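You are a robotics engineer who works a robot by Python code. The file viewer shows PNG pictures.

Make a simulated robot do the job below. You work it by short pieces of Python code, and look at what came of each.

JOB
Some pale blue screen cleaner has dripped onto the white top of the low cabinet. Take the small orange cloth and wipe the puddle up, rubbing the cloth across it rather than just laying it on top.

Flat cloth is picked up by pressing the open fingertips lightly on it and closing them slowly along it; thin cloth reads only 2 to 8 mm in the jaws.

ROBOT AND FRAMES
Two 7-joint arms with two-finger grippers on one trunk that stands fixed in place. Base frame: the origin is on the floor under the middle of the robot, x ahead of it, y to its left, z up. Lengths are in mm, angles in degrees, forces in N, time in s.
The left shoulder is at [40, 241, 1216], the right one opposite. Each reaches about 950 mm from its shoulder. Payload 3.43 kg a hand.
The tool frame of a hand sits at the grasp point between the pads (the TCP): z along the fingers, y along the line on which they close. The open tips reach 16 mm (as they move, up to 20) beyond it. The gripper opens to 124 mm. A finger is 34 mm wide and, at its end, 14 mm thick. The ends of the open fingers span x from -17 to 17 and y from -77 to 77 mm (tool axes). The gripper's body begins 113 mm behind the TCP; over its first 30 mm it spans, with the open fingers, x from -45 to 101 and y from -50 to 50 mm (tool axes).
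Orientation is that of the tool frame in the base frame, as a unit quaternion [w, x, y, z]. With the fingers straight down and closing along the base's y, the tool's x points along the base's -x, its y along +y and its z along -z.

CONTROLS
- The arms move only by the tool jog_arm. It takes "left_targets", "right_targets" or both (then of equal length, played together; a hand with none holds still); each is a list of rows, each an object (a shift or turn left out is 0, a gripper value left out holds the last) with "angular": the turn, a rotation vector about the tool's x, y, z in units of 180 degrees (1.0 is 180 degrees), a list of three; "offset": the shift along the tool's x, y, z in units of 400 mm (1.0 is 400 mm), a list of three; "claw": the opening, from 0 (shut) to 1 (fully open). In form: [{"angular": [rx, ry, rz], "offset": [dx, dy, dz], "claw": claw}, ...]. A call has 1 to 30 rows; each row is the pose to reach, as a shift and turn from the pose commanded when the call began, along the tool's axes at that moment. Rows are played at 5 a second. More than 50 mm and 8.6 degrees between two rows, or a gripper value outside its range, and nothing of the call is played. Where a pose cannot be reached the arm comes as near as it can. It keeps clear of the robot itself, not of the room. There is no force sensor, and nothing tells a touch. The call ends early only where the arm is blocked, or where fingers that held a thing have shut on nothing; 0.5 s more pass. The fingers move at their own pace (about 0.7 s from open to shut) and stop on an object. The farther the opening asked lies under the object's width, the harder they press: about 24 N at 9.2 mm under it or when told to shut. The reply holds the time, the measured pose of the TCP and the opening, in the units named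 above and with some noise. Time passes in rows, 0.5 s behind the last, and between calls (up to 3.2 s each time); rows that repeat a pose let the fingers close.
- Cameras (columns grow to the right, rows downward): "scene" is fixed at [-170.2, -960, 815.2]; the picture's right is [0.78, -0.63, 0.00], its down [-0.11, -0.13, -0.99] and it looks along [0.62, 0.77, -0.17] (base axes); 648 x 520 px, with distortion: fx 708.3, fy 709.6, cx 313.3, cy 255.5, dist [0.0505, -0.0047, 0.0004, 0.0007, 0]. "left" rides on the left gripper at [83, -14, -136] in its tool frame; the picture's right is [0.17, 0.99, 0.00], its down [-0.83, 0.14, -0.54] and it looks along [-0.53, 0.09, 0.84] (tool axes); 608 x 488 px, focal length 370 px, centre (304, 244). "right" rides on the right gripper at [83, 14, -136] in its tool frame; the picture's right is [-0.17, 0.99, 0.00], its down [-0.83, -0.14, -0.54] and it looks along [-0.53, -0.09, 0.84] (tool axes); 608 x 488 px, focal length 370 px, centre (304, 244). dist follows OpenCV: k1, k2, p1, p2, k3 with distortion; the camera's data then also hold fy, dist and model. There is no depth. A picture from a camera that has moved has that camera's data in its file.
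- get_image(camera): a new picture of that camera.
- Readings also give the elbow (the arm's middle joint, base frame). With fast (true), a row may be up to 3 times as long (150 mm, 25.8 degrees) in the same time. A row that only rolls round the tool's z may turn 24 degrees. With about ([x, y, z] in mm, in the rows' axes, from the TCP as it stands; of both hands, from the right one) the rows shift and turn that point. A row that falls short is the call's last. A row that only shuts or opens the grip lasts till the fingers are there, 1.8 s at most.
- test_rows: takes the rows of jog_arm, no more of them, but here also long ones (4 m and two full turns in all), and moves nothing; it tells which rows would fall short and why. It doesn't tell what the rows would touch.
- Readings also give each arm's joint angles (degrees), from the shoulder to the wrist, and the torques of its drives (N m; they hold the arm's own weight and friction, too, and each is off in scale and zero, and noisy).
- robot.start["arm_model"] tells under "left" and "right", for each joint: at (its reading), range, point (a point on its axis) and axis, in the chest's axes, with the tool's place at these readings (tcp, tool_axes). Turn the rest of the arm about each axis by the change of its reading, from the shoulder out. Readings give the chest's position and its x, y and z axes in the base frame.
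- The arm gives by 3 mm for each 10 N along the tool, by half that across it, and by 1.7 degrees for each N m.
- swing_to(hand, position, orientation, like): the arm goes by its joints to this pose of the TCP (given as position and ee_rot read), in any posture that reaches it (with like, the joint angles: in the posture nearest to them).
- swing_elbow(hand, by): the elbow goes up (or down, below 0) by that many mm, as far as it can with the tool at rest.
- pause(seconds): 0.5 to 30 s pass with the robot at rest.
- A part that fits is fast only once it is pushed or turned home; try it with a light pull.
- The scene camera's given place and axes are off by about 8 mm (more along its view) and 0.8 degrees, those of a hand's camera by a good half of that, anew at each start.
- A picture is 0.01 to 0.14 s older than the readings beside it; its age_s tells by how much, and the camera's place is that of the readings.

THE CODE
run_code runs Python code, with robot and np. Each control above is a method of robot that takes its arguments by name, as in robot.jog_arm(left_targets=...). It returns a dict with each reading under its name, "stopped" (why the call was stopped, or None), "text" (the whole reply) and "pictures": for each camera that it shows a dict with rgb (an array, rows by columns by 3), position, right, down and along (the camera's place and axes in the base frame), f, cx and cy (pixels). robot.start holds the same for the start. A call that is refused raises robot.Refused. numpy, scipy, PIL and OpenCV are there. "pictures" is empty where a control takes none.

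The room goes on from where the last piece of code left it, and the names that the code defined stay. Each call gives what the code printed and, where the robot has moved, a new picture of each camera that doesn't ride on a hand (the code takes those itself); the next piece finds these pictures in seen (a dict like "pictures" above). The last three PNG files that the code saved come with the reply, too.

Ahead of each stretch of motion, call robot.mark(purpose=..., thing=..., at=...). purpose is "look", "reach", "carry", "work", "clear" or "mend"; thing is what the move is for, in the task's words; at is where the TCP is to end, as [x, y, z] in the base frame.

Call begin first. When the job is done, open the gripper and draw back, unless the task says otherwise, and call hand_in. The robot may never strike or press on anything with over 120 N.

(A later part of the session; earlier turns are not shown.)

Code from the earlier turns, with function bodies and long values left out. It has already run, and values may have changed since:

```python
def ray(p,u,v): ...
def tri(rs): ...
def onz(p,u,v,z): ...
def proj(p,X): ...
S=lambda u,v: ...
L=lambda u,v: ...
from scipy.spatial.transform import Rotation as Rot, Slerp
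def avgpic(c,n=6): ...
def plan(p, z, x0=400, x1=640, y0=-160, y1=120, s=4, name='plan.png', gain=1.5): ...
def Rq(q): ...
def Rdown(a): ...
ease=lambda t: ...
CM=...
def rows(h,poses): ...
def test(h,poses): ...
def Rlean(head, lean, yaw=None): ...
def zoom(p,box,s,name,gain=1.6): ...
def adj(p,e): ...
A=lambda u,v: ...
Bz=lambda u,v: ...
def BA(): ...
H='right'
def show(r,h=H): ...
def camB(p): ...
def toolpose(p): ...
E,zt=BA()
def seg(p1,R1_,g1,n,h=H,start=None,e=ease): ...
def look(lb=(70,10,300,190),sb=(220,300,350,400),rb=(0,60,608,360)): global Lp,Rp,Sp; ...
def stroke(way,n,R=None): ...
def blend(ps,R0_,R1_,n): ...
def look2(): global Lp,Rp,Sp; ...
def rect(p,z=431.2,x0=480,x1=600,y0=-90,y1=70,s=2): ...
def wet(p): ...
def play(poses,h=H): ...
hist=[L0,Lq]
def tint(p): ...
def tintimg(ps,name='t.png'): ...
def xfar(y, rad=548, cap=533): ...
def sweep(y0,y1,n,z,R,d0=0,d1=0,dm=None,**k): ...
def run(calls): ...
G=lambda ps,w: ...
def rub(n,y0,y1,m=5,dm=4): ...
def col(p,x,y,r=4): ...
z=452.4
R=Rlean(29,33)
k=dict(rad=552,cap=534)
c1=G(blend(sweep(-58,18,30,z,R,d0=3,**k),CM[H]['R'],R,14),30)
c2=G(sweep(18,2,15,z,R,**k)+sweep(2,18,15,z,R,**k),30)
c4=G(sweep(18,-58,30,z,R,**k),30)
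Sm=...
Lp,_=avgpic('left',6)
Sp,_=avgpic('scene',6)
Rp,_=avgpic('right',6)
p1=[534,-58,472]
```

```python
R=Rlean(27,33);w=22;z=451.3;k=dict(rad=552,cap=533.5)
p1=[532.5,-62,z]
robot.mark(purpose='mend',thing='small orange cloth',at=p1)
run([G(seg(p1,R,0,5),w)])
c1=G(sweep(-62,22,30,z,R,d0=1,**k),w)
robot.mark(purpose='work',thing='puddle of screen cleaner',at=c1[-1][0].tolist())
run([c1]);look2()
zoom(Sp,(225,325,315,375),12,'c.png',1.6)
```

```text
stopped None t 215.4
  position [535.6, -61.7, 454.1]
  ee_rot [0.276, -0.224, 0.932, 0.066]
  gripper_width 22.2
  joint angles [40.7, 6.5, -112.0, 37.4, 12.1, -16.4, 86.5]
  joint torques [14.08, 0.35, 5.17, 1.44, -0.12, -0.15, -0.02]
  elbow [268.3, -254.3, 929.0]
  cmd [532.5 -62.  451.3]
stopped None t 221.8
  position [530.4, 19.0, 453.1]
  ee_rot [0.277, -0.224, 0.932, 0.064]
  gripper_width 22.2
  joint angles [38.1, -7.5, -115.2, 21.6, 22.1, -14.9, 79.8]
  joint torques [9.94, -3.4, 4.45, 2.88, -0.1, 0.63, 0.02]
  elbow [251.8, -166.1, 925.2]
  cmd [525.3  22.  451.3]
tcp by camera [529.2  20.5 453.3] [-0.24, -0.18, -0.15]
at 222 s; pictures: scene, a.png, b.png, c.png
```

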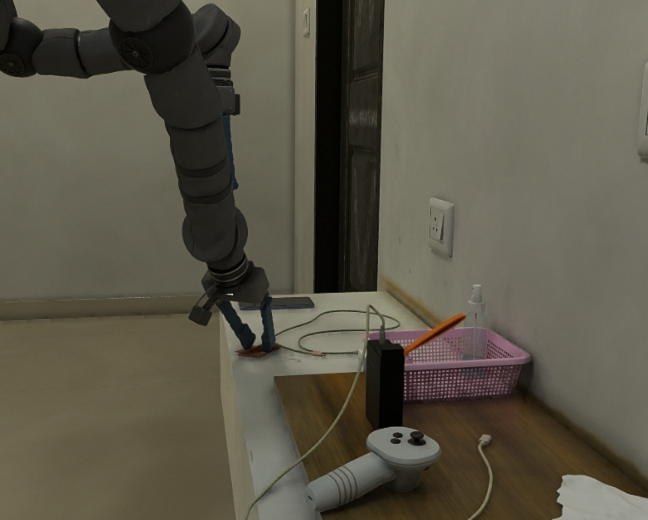

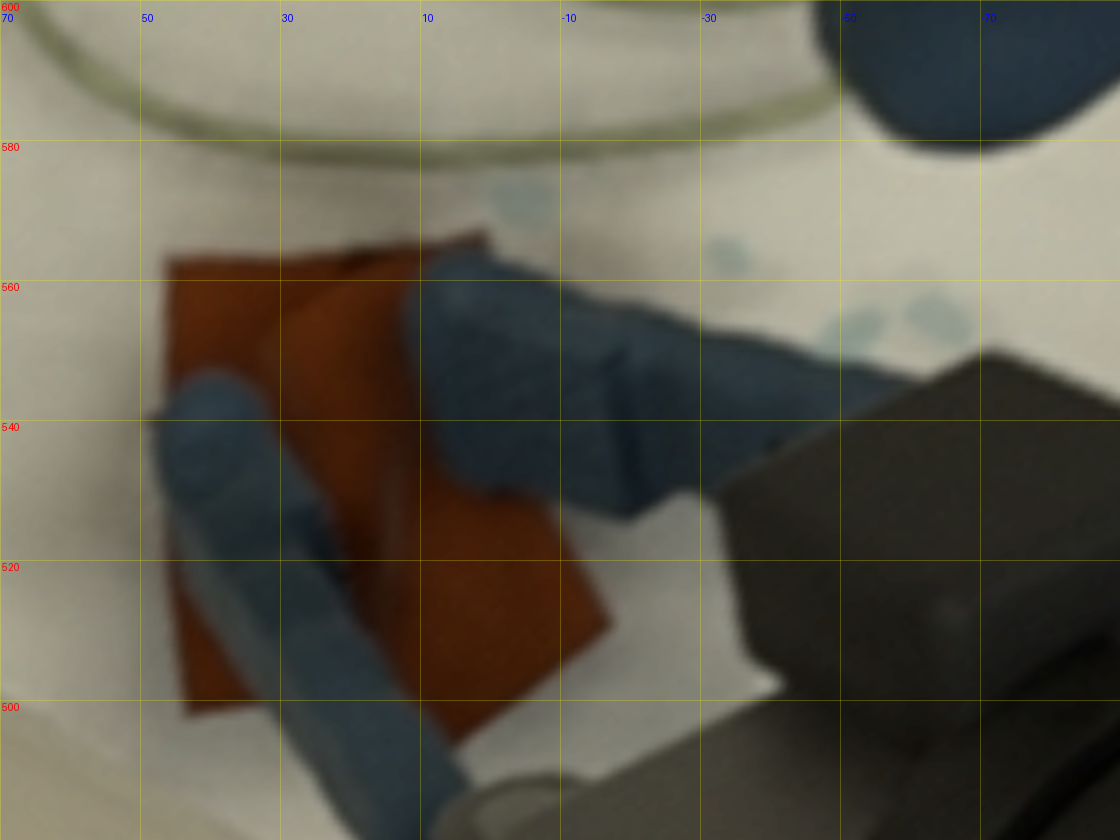

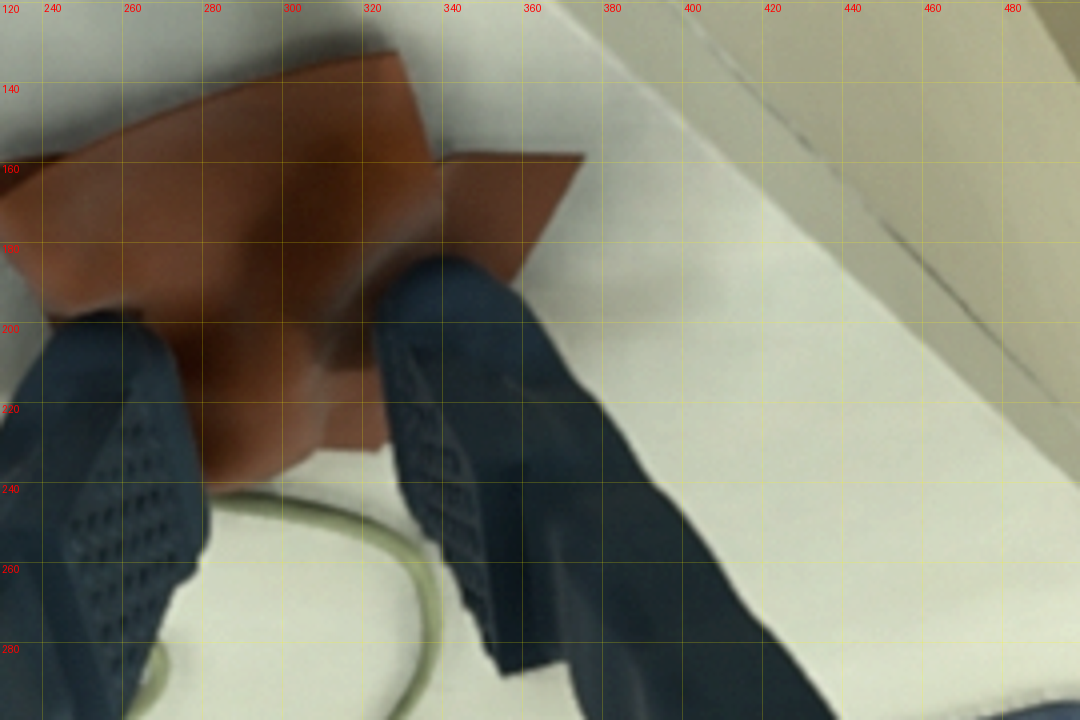

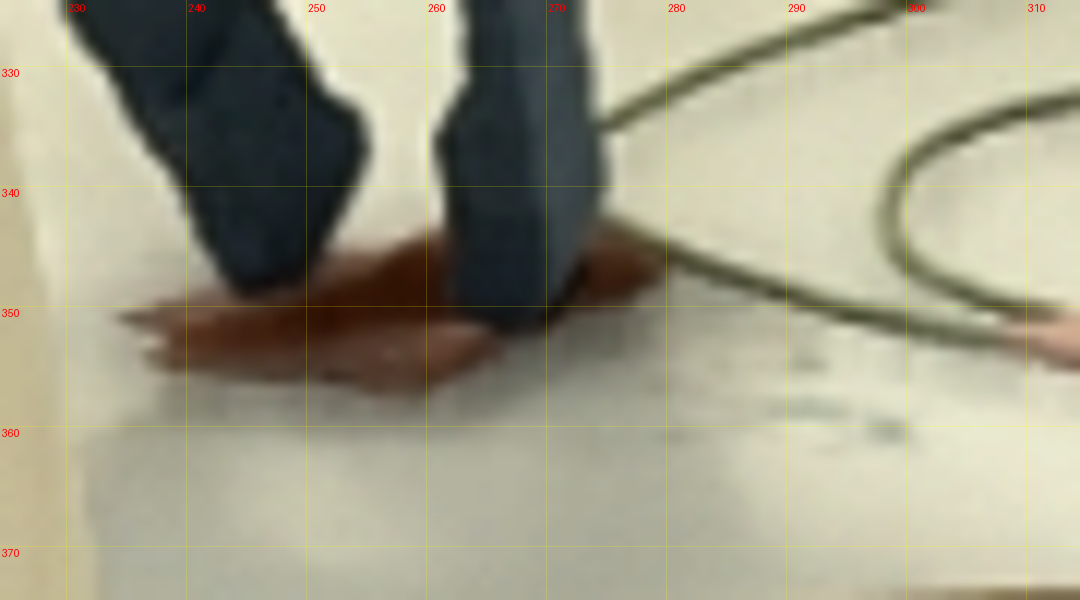

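```python
z=451.6
c2=G(sweep(22,-8,15,z,R,**k)+sweep(-8,22,15,z,R,**k),w)
robot.mark(purpose='work',thing='puddle of screen cleaner',at=c2[-1][0].tolist())
run([c2,c2,c2]);look2()
zoom(Sp,(225,325,315,375),12,'c.png',1.6)
```

```text
stopped None t 228.2
  position [530.2, 19.3, 453.0]
  ee_rot [0.276, -0.225, 0.932, 0.065]
  gripper_width 22.2
  joint angles [38.8, -8.0, -119.5, 21.4, 23.4, -14.5, 82.5]
  joint torques [10.23, -4.0, 4.61, 3.36, -0.15, 0.85, 0.07]
  elbow [252.8, -164.3, 929.1]
  cmd [525.3  22.  451.6]
stopped None t 234.5
  position [529.1, 18.9, 454.2]
  ee_rot [0.277, -0.224, 0.932, 0.064]
  gripper_width 22.2
  joint angles [38.5, -7.8, -117.8, 21.4, 22.8, -14.6, 81.5]
  joint torques [9.76, -5.0, 4.38, 3.42, -0.11, 0.8, 0.04]
  elbow [252.2, -163.1, 927.8]
  cmd [525.3  22.  451.6]
stopped None t 240.7
  position [528.7, 19.1, 453.6]
  ee_rot [0.276, -0.224, 0.932, 0.065]
  gripper_width 22.2
  joint angles [38.3, -7.2, -115.5, 22.2, 22.0, -15.2, 80.3]
  joint torques [11.87, -4.0, 4.01, 2.28, -0.04, 0.71, -0.02]
  elbow [251.0, -167.0, 925.3]
  cmd [525.3  22.  451.6]
tcp by camera [529.5  20.2 452.1] [-0.23, -0.15, 0.04]
at 241 s; pictures: scene, a.png, b.png, c.png
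```

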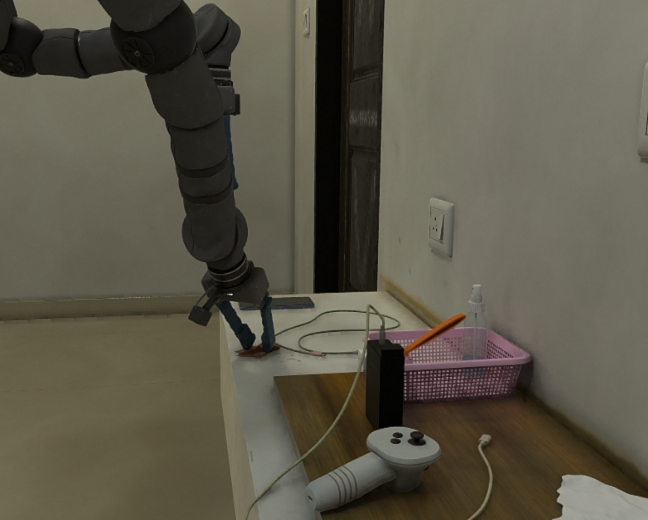

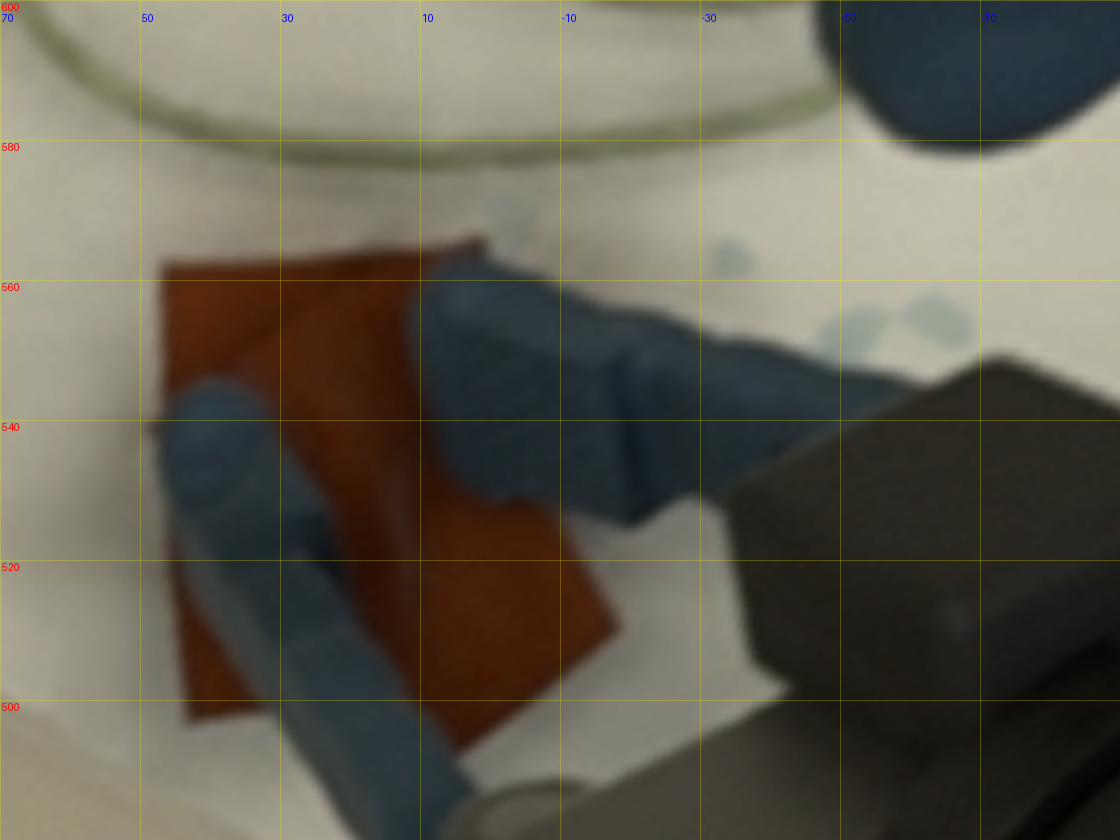

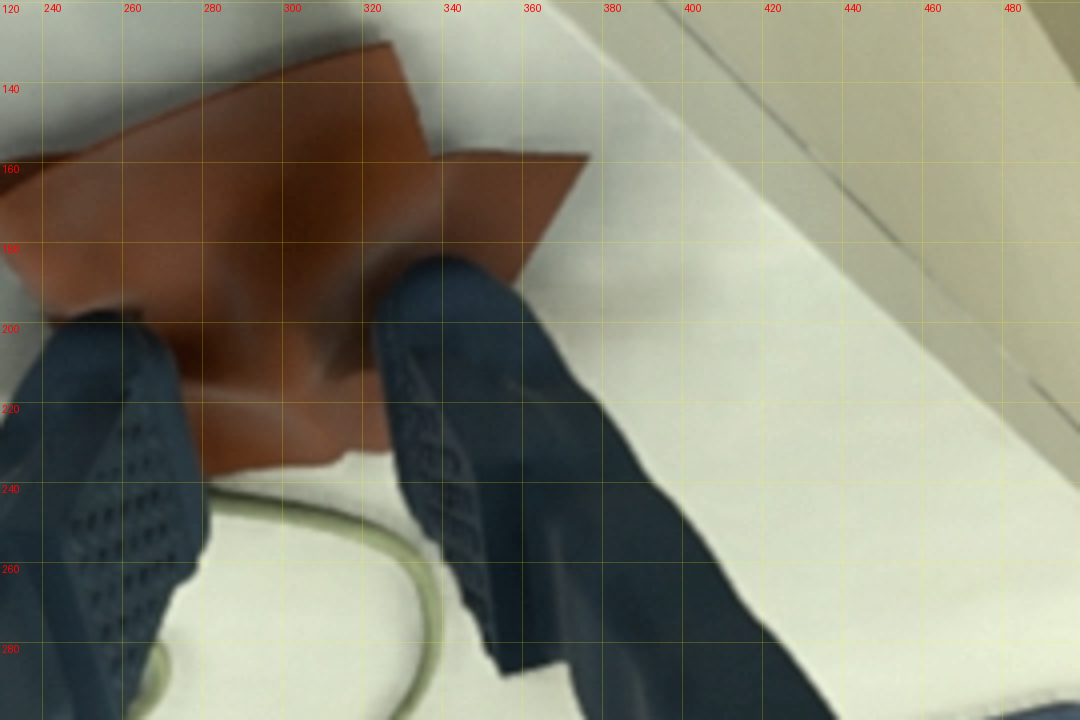

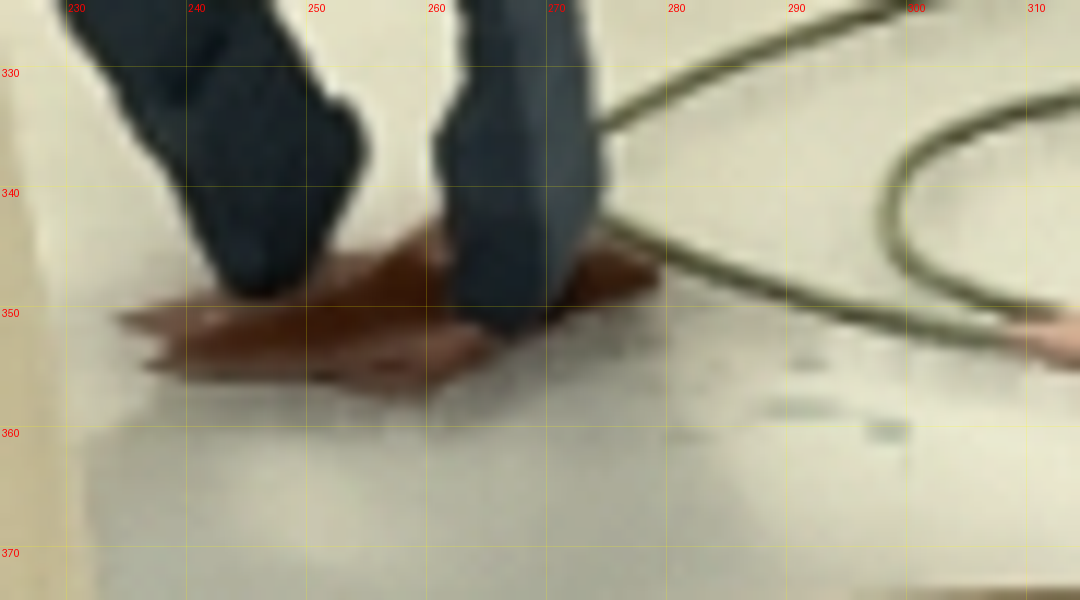

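```python
k=dict(rad=552,cap=535)
c1=G(sweep(22,-72,30,z,R,d1=-5,**k),w)
c2=G(sweep(-72,-42,15,z,R,d0=-5,d1=-3,**k)+sweep(-42,-72,15,z,R,d0=-3,d1=-7,**k),w)
robot.mark(purpose='work',thing='puddle of screen cleaner',at=c2[-1][0].tolist())
run([c1,c2]);look2();wet(Lp);hist.append(Lp)
```

```text
stopped None t 247.3
  position [541.3, -73.0, 452.7]
  ee_rot [0.277, -0.223, 0.932, 0.067]
  gripper_width 22.2
  joint angles [41.1, 6.8, -112.8, 36.3, 12.0, -14.6, 86.4]
  joint torques [14.53, 0.82, 5.05, 0.5, -0.09, -0.2, -0.07]
  elbow [270.5, -255.0, 928.8]
  cmd [540.  -72.  451.6]
stopped None t 253.6
  position [544.1, -70.9, 453.0]
  ee_rot [0.276, -0.224, 0.932, 0.068]
  gripper_width 22.2
  joint angles [41.0, 6.1, -112.5, 34.7, 13.7, -13.5, 84.0]
  joint torques [14.53, 1.52, 5.25, 0.06, -0.1, -0.19, -0.05]
  elbow [274.3, -251.8, 930.6]
  cmd [542.  -72.  451.6]
tcp by camera [543.2 -71.7 453.3] [-0.06, 0.12, -0.02]
area 219.25 tint 0.093
at 254 s; pictures: scene, a.png, b.png, c.png
```

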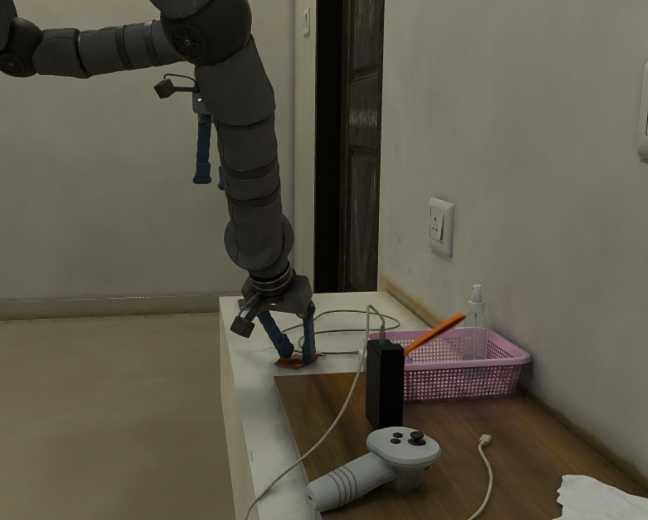

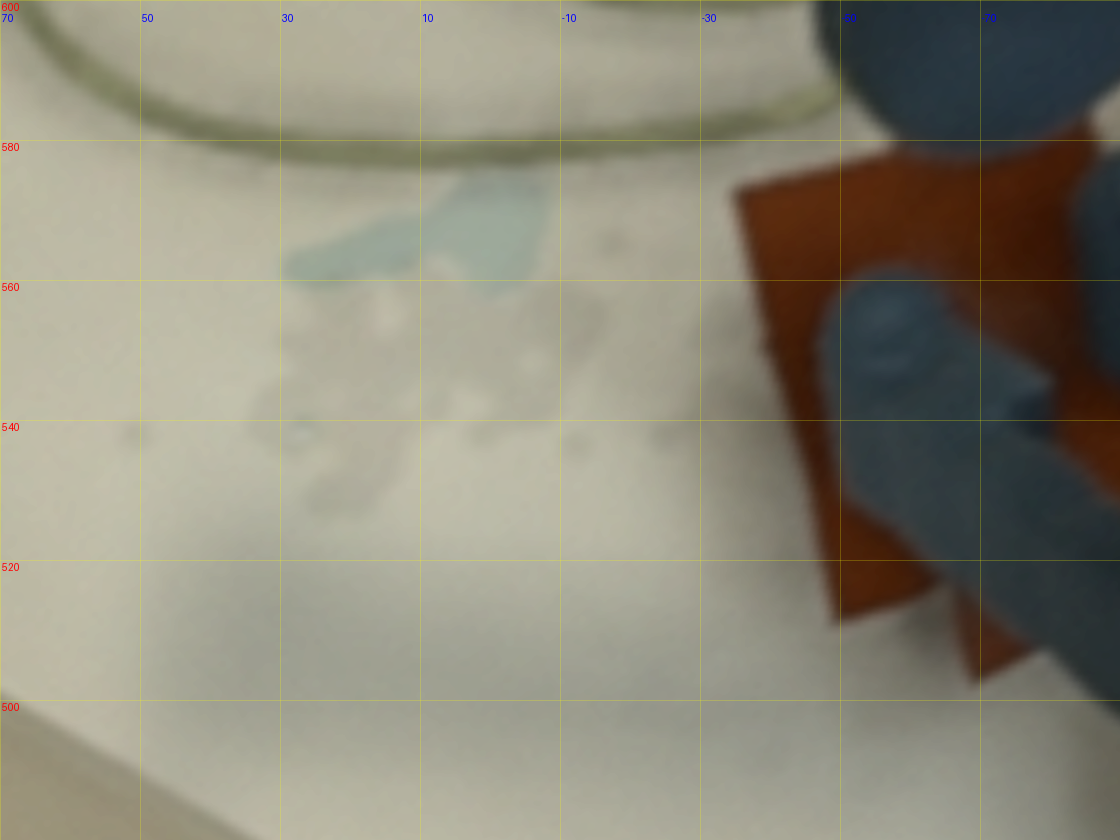

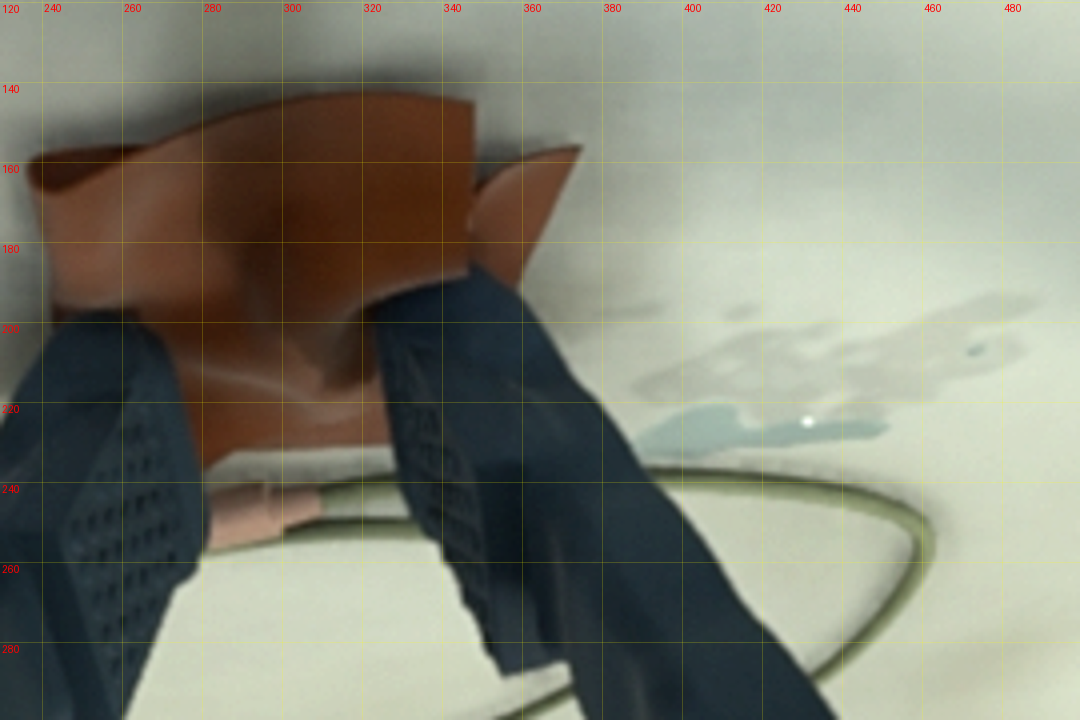

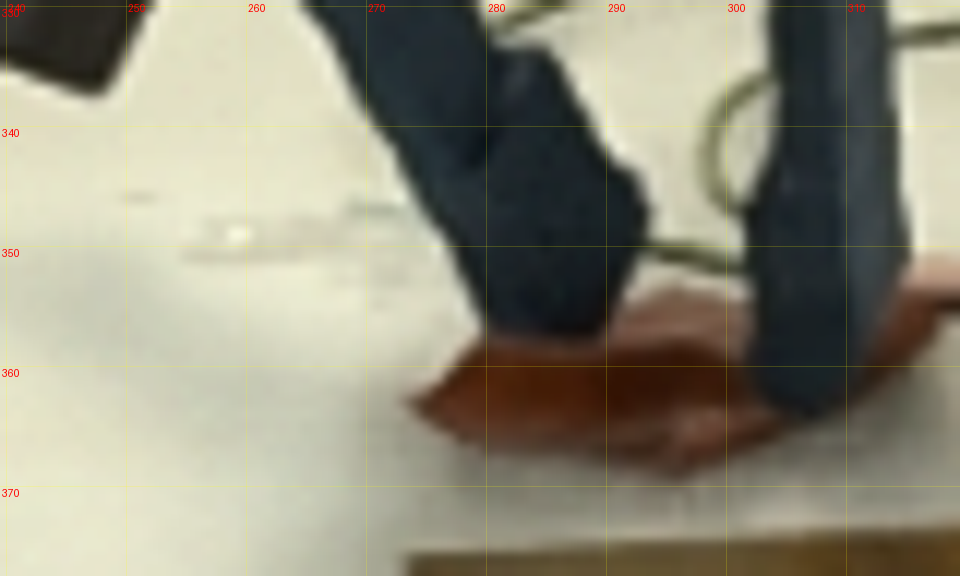

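```python
k=dict(rad=555.5,cap=537.5);R=Rlean(23,34);z=451.4
c1=G(blend(sweep(-72,10,30,z,R,d0=-4.5,**k),CM[H]['R'],R,12),w)
c1=[(np.array([min(p[0],xfar(p[1],**k)+4.5*np.clip((-p[1]-35)/37,0,1)),p[1],p[2]]),Q,g) for p,Q,g in c1]
c2=G(sweep(10,-16,15,z,R,**k)+sweep(-16,10,15,z,R,**k),w)
robot.mark(purpose='work',thing='puddle of screen cleaner',at=c2[-1][0].tolist())
run([c1,c2]);look2()
zoom(Sp,(225,325,315,375),12,'c.png',1.6)
```

```text
stopped None t 260.0
  position [537.7, 7.5, 452.8]
  ee_rot [0.285, -0.193, 0.937, 0.057]
  gripper_width 22.2
  joint angles [37.3, -7.7, -112.1, 19.6, 17.4, -15.5, 84.4]
  joint torques [11.93, -3.3, 4.66, 2.25, -0.24, 0.42, 0.06]
  elbow [249.5, -164.7, 920.3]
  cmd [534.9  10.  451.4]
stopped None t 266.2
  position [539.7, 5.7, 452.9]
  ee_rot [0.287, -0.189, 0.937, 0.056]
  gripper_width 22.2
  joint angles [36.9, -8.1, -110.6, 18.4, 17.5, -15.0, 82.8]
  joint torques [8.94, -5.09, 3.54, 3.69, -0.01, 1.12, 0.01]
  elbow [244.3, -161.5, 923.0]
  cmd [534.9  10.  451.4]
tcp by camera [538.7   6.7 453.1] [-0.43, -0.18, -0.2]
at 266 s; pictures: scene, a.png, b.png, c.png
```

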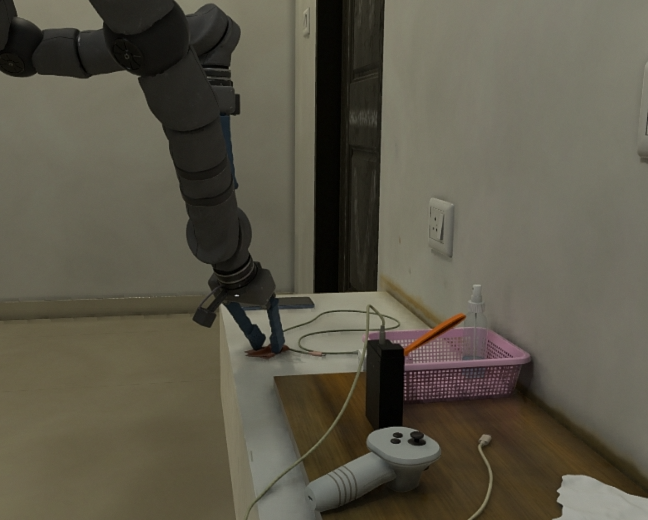

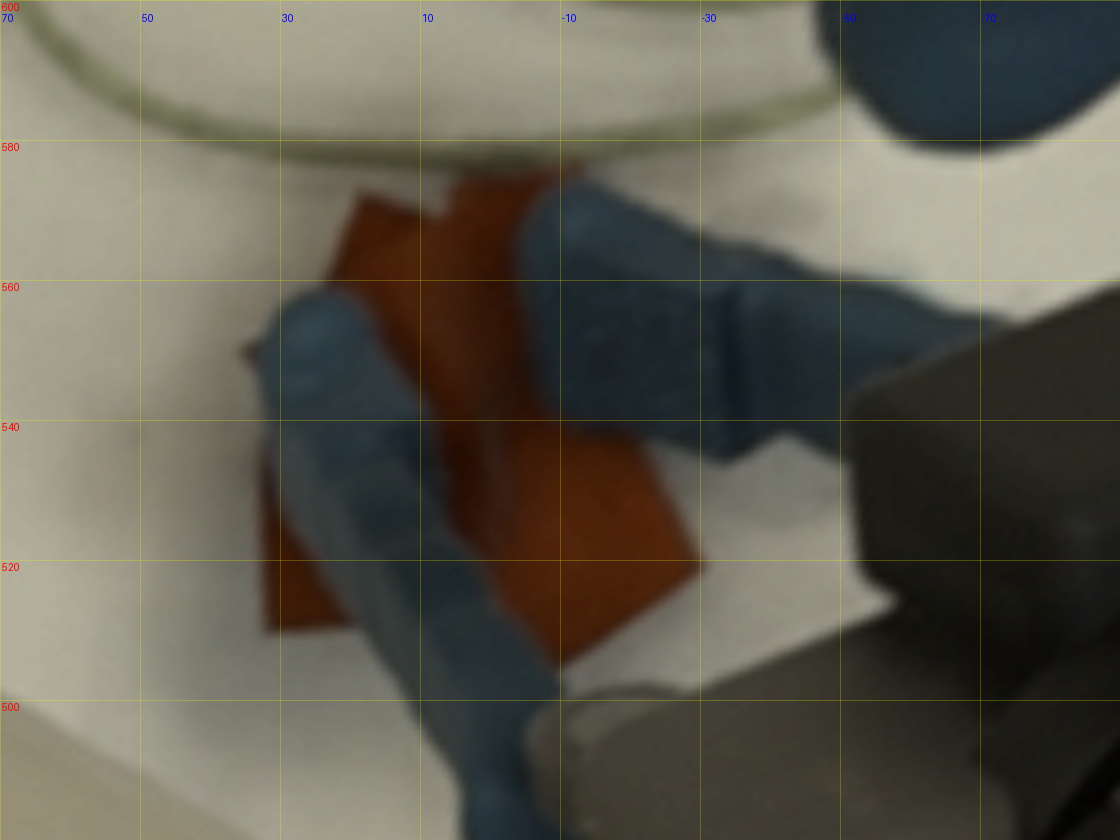

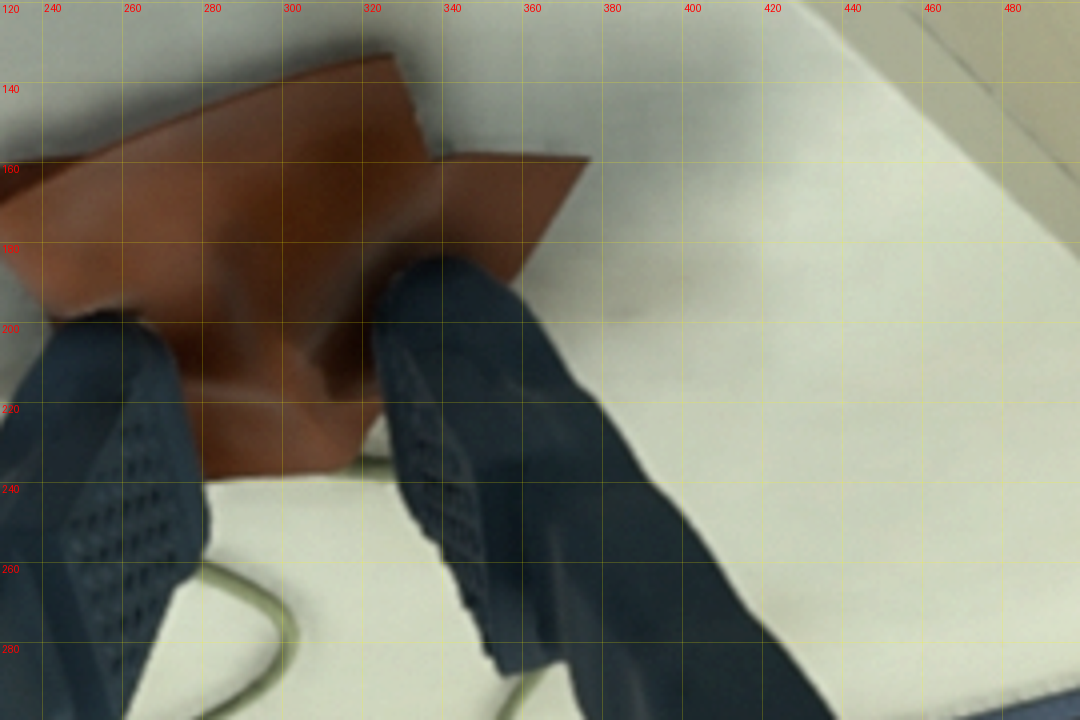

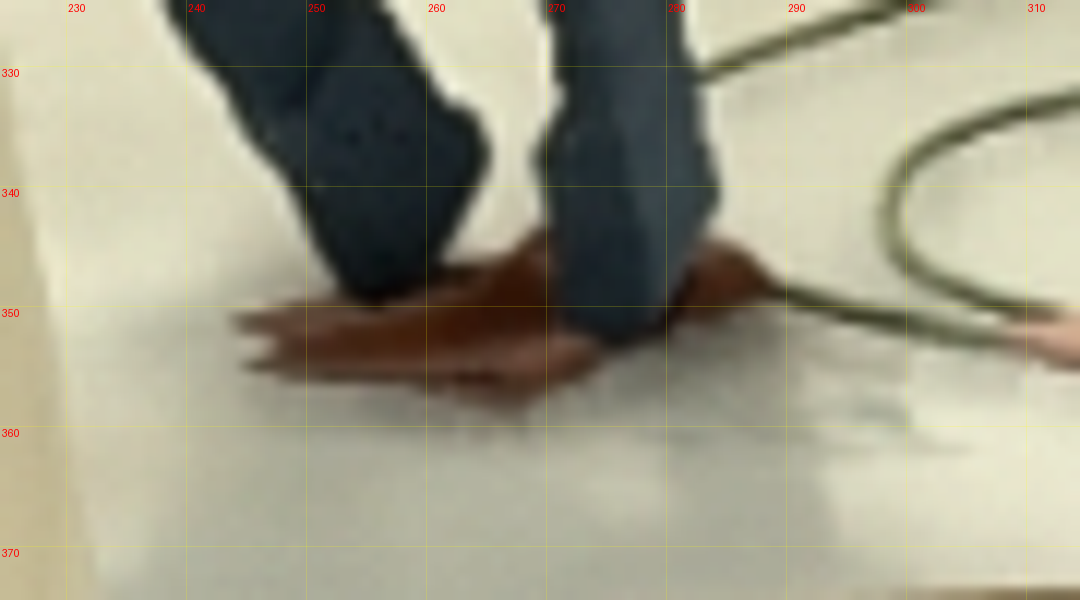

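```python
R1_=Rlean(27,34);k=dict(rad=555,cap=537)
c1=G(blend(sweep(10,-16,14,z,R1_,**k)+sweep(-16,24,16,z,R1_,**k),CM[H]['R'],R1_,24),w);R=R1_
c2=G(sweep(24,-14,15,z,R,**k)+sweep(-14,24,15,z,R,**k),w)
c3=G(sweep(24,-72,30,z,R,**k),w)
c3=[(p+[5*ease(np.clip((-p[1]-35)/37,0,1)),0,0],Q,g) for p,Q,g in c3]
robot.mark(purpose='work',thing='puddle of screen cleaner',at=c3[-1][0].tolist())
run([c1,c2,c2,c3]);look2();wet(Lp);hist.append(Lp)
```

```text
stopped None t 272.3
  position [531.9, 20.3, 453.1]
  ee_rot [0.287, -0.224, 0.929, 0.065]
  gripper_width 21.7
  joint angles [36.6, -8.7, -111.2, 18.1, 16.2, -13.0, 80.0]
  joint torques [8.77, -5.18, 3.72, 3.17, -0.09, 0.8, 0.03]
  elbow [244.0, -156.2, 923.3]
  cmd [527.6  24.  451.4]
stopped None t 278.8
  position [532.0, 20.1, 453.0]
  ee_rot [0.287, -0.224, 0.929, 0.065]
  gripper_width 21.7
  joint angles [37.3, -9.2, -116.4, 17.8, 17.4, -12.6, 84.0]
  joint torques [8.6, -5.14, 3.51, 2.86, -0.01, 1.25, -0.03]
  elbow [243.8, -155.8, 920.8]
  cmd [527.6  24.  451.4]
stopped None t 285.0
  position [530.6, 21.7, 453.1]
  ee_rot [0.286, -0.223, 0.929, 0.067]
  gripper_width 21.8
  joint angles [37.2, -8.7, -114.2, 18.7, 17.7, -13.1, 81.9]
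  joint torques [11.44, -3.88, 4.49, 2.51, -0.19, 0.66, 0.06]
  elbow [246.6, -160.6, 922.7]
  cmd [527.6  24.  451.4]
stopped None t 291.0
  position [543.6, -71.5, 452.9]
  ee_rot [0.285, -0.223, 0.929, 0.07]
  gripper_width 21.8
  joint angles [40.0, 6.5, -110.4, 34.7, 7.0, -13.5, 88.3]
  joint torques [13.3, 2.47, 5.38, 0.54, -0.27, -0.24, -0.08]
  elbow [269.8, -256.6, 929.1]
  cmd [542.  -72.  451.4]
tcp by camera [545.  -70.9 452.9] [0.13, -0.19, -0.07]
area 314.25 tint 0.097
at 291 s; pictures: scene, a.png, b.png, c.png
```

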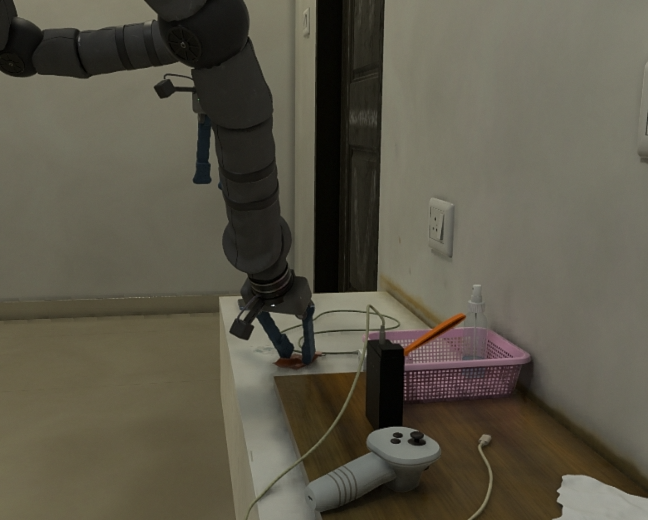

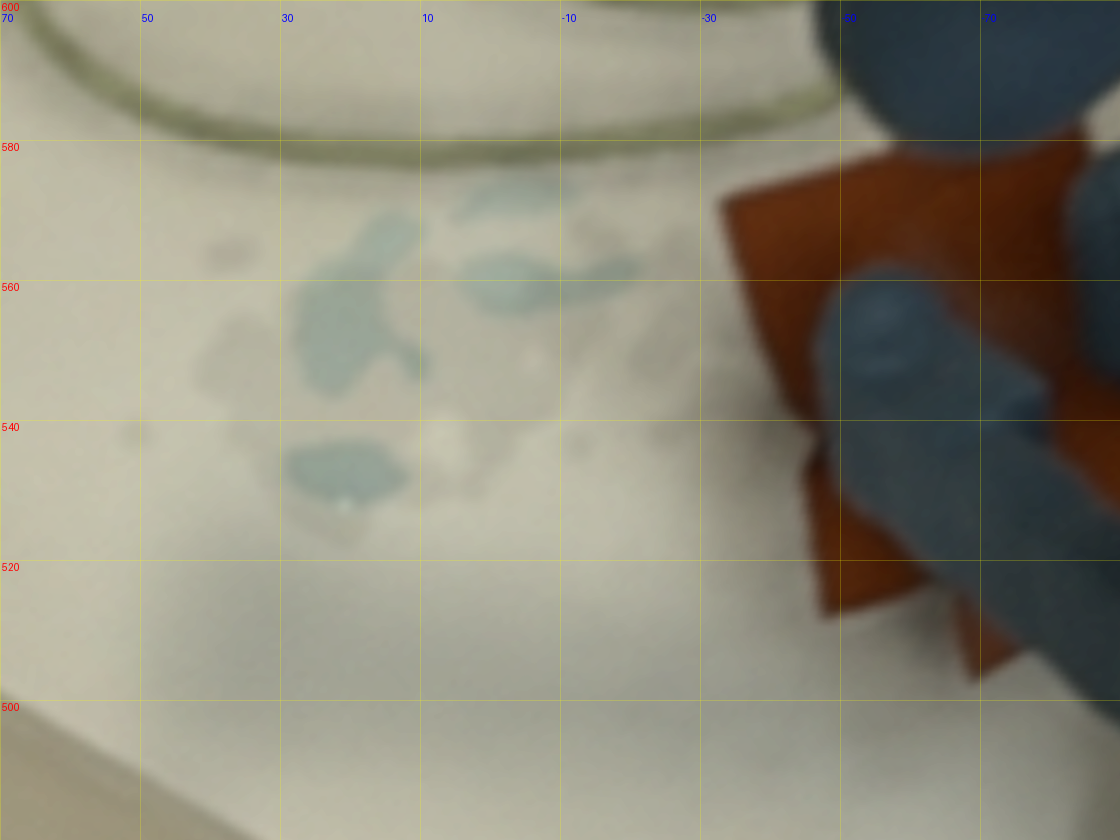

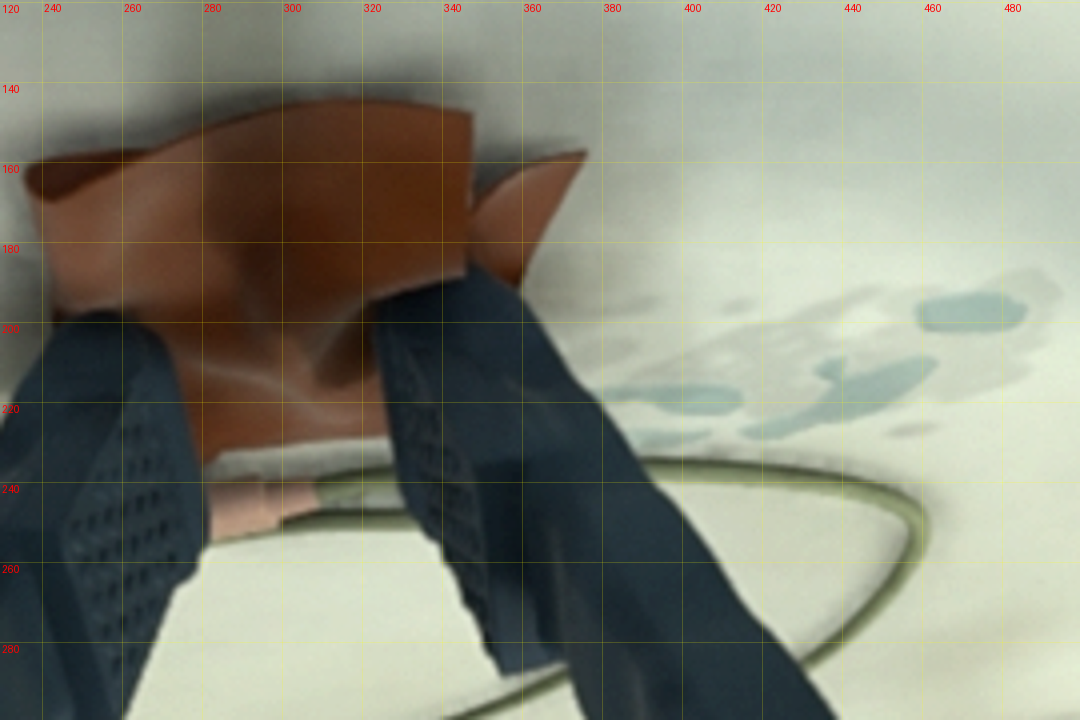

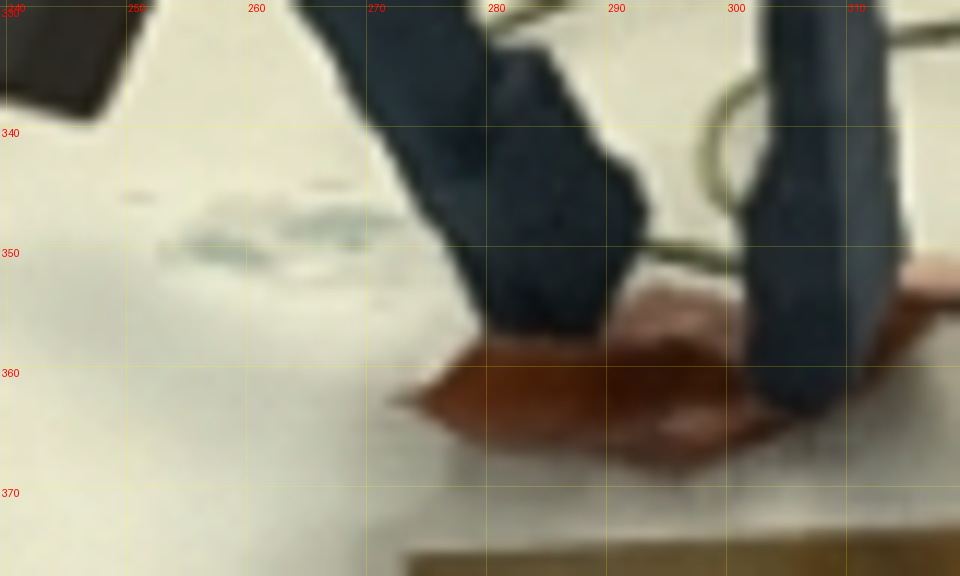

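```python
def Rroll(head,lean,roll):
    h=np.radians(head);return Rot.from_rotvec(np.radians(roll)*np.array([np.cos(h),np.sin(h),0]))*Rlean(head,lean)
R=Rroll(26,34,-1.3);k=dict(rad=552,cap=535.5);z=452.0
c1=G(blend(sweep(-72,14,30,z,R,**k),CM[H]['R'],R,6),w)
c1=[(p+[6.5*ease(np.clip((-p[1]-35)/37,0,1)),0,0],Q,g) for p,Q,g in c1]
c2=G(sweep(14,-7,14,z,R,**k),w)
robot.mark(purpose='work',thing='puddle of screen cleaner',at=c2[-1][0].tolist())
run([c1,c2]);look2()
zoom(Sp,(235,325,325,375),12,'c.png',1.6)
```

```text
stopped None t 297.4
  position [532.0, 13.8, 454.2]
  ee_rot [0.289, -0.218, 0.931, 0.054]
  gripper_width 21.6
  joint angles [37.1, -6.4, -110.3, 22.7, 13.9, -17.2, 83.7]
  joint torques [10.07, -4.35, 4.11, 2.87, -0.25, 0.77, -0.01]
  elbow [251.0, -172.6, 920.5]
  cmd [529.5  14.  452. ]
stopped None t 300.5
  position [536.6, -6.2, 453.9]
  ee_rot [0.289, -0.218, 0.931, 0.056]
  gripper_width 22.3
  joint angles [37.8, -3.1, -109.2, 26.4, 12.8, -17.3, 83.9]
  joint torques [12.55, -1.2, 5.13, 1.09, -0.34, -0.3, -0.02]
  elbow [255.8, -192.2, 922.0]
  cmd [535.3  -7.  452. ]
tcp by camera [536.1  -6.1 453.1] [0.04, -0.14, -0.06]
at 300 s; pictures: scene, a.png, b.png, c.png
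```

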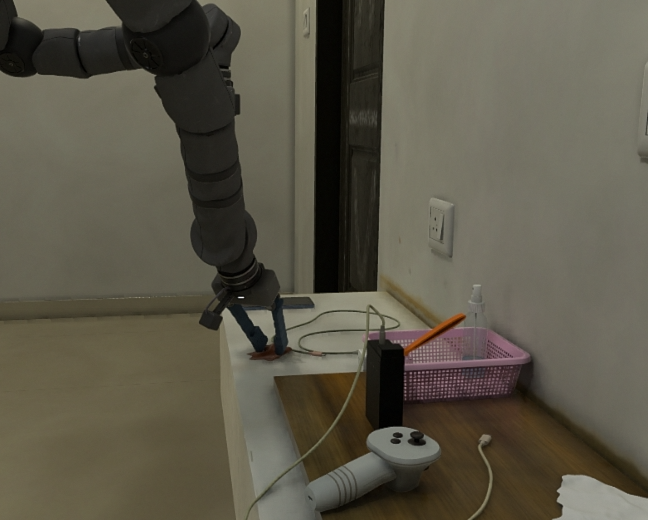

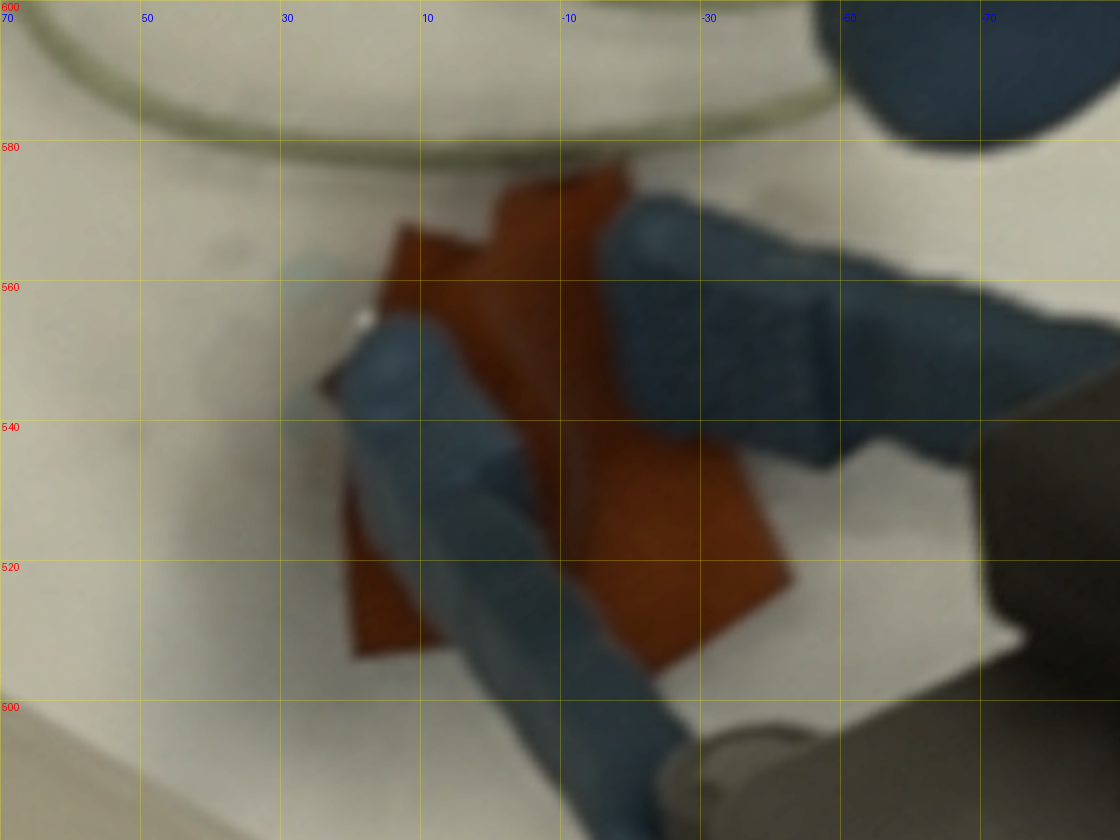

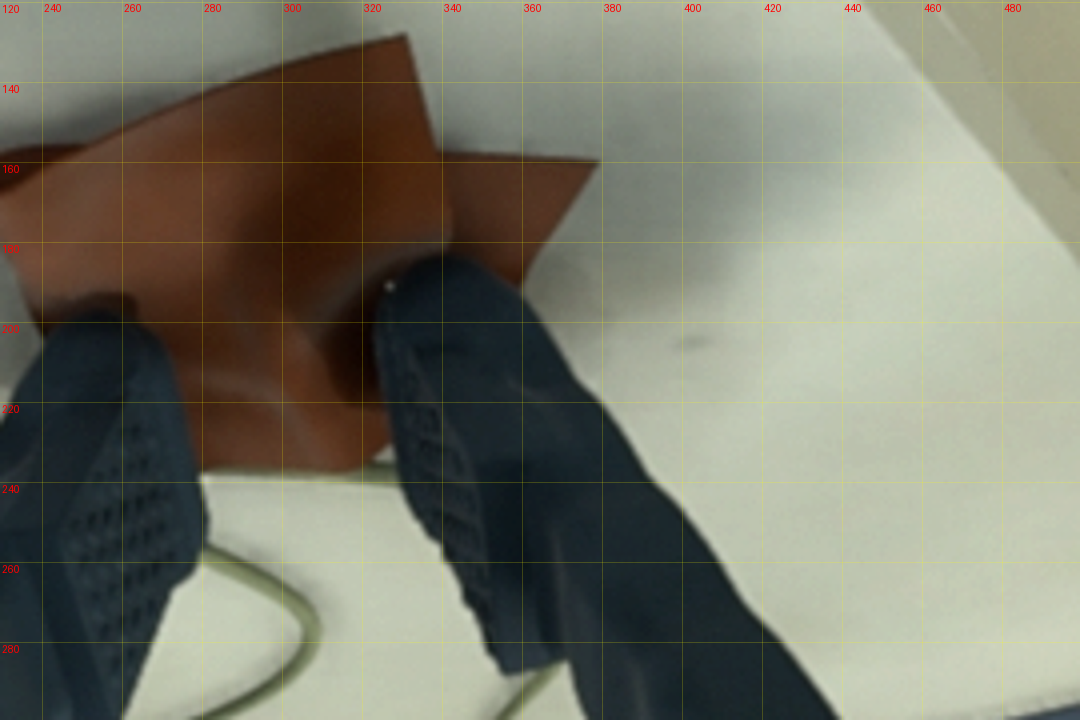

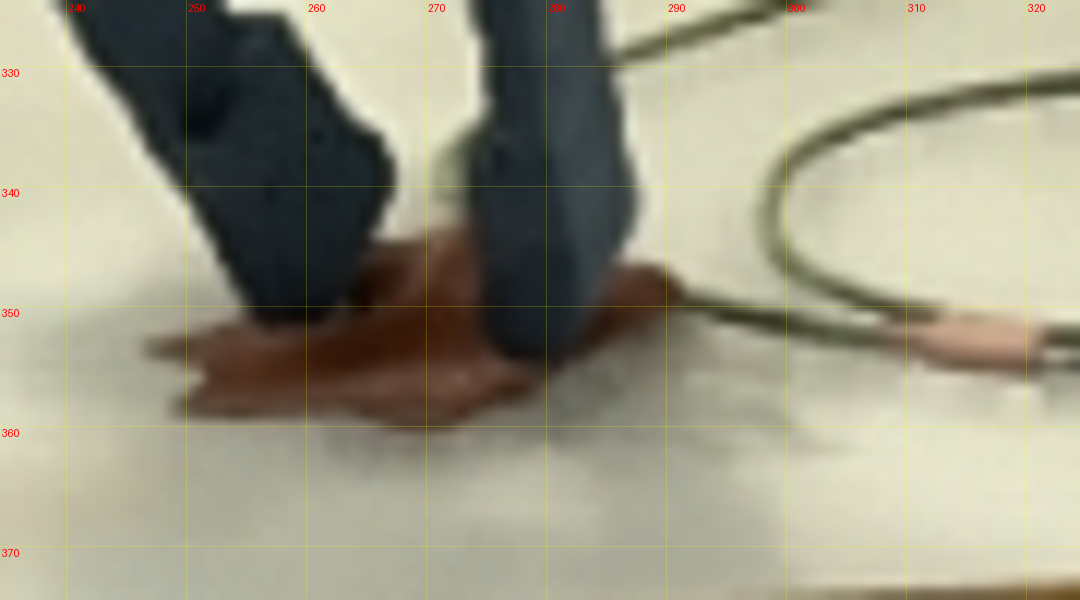

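```python
R=Rroll(31,34,-1.3);z=452.2
c1=G(blend(sweep(-7,33,24,z,R,**k),CM[H]['R'],R,14),w)
R2=Rroll(26,34,-1.3)
c2=G(blend(sweep(33,-2,30,z,R2,**k),R,R2,30),w)
robot.mark(purpose='work',thing='puddle of screen cleaner',at=c2[-1][0].tolist())
run([c1,c2]);R=R2;look2()
zoom(Sp,(235,325,325,375),12,'c.png',1.6)
```

```text
stopped None t 305.5
  position [521.4, 32.0, 453.5]
  ee_rot [0.285, -0.256, 0.921, 0.066]
  gripper_width 21.6
  joint angles [37.0, -7.0, -111.2, 23.3, 15.1, -15.4, 78.9]
  joint torques [11.38, -4.74, 4.06, 2.6, -0.12, 0.73, -0.1]
  elbow [247.7, -169.3, 921.5]
  cmd [519.2  33.  452.2]
stopped None t 311.6
  position [535.9, -0.5, 453.0]
  ee_rot [0.288, -0.217, 0.931, 0.058]
  gripper_width 22.6
  joint angles [38.6, -4.1, -113.5, 25.6, 14.0, -16.8, 87.2]
  joint torques [13.69, -0.94, 4.81, 0.33, -0.29, -0.45, -0.04]
  elbow [253.7, -188.2, 925.8]
  cmd [534.9  -2.  452.2]
tcp by camera [535.9  -1.3 453.3] [0.34, -0.06, -0.02]
at 312 s; pictures: scene, a.png, b.png, c.png
```

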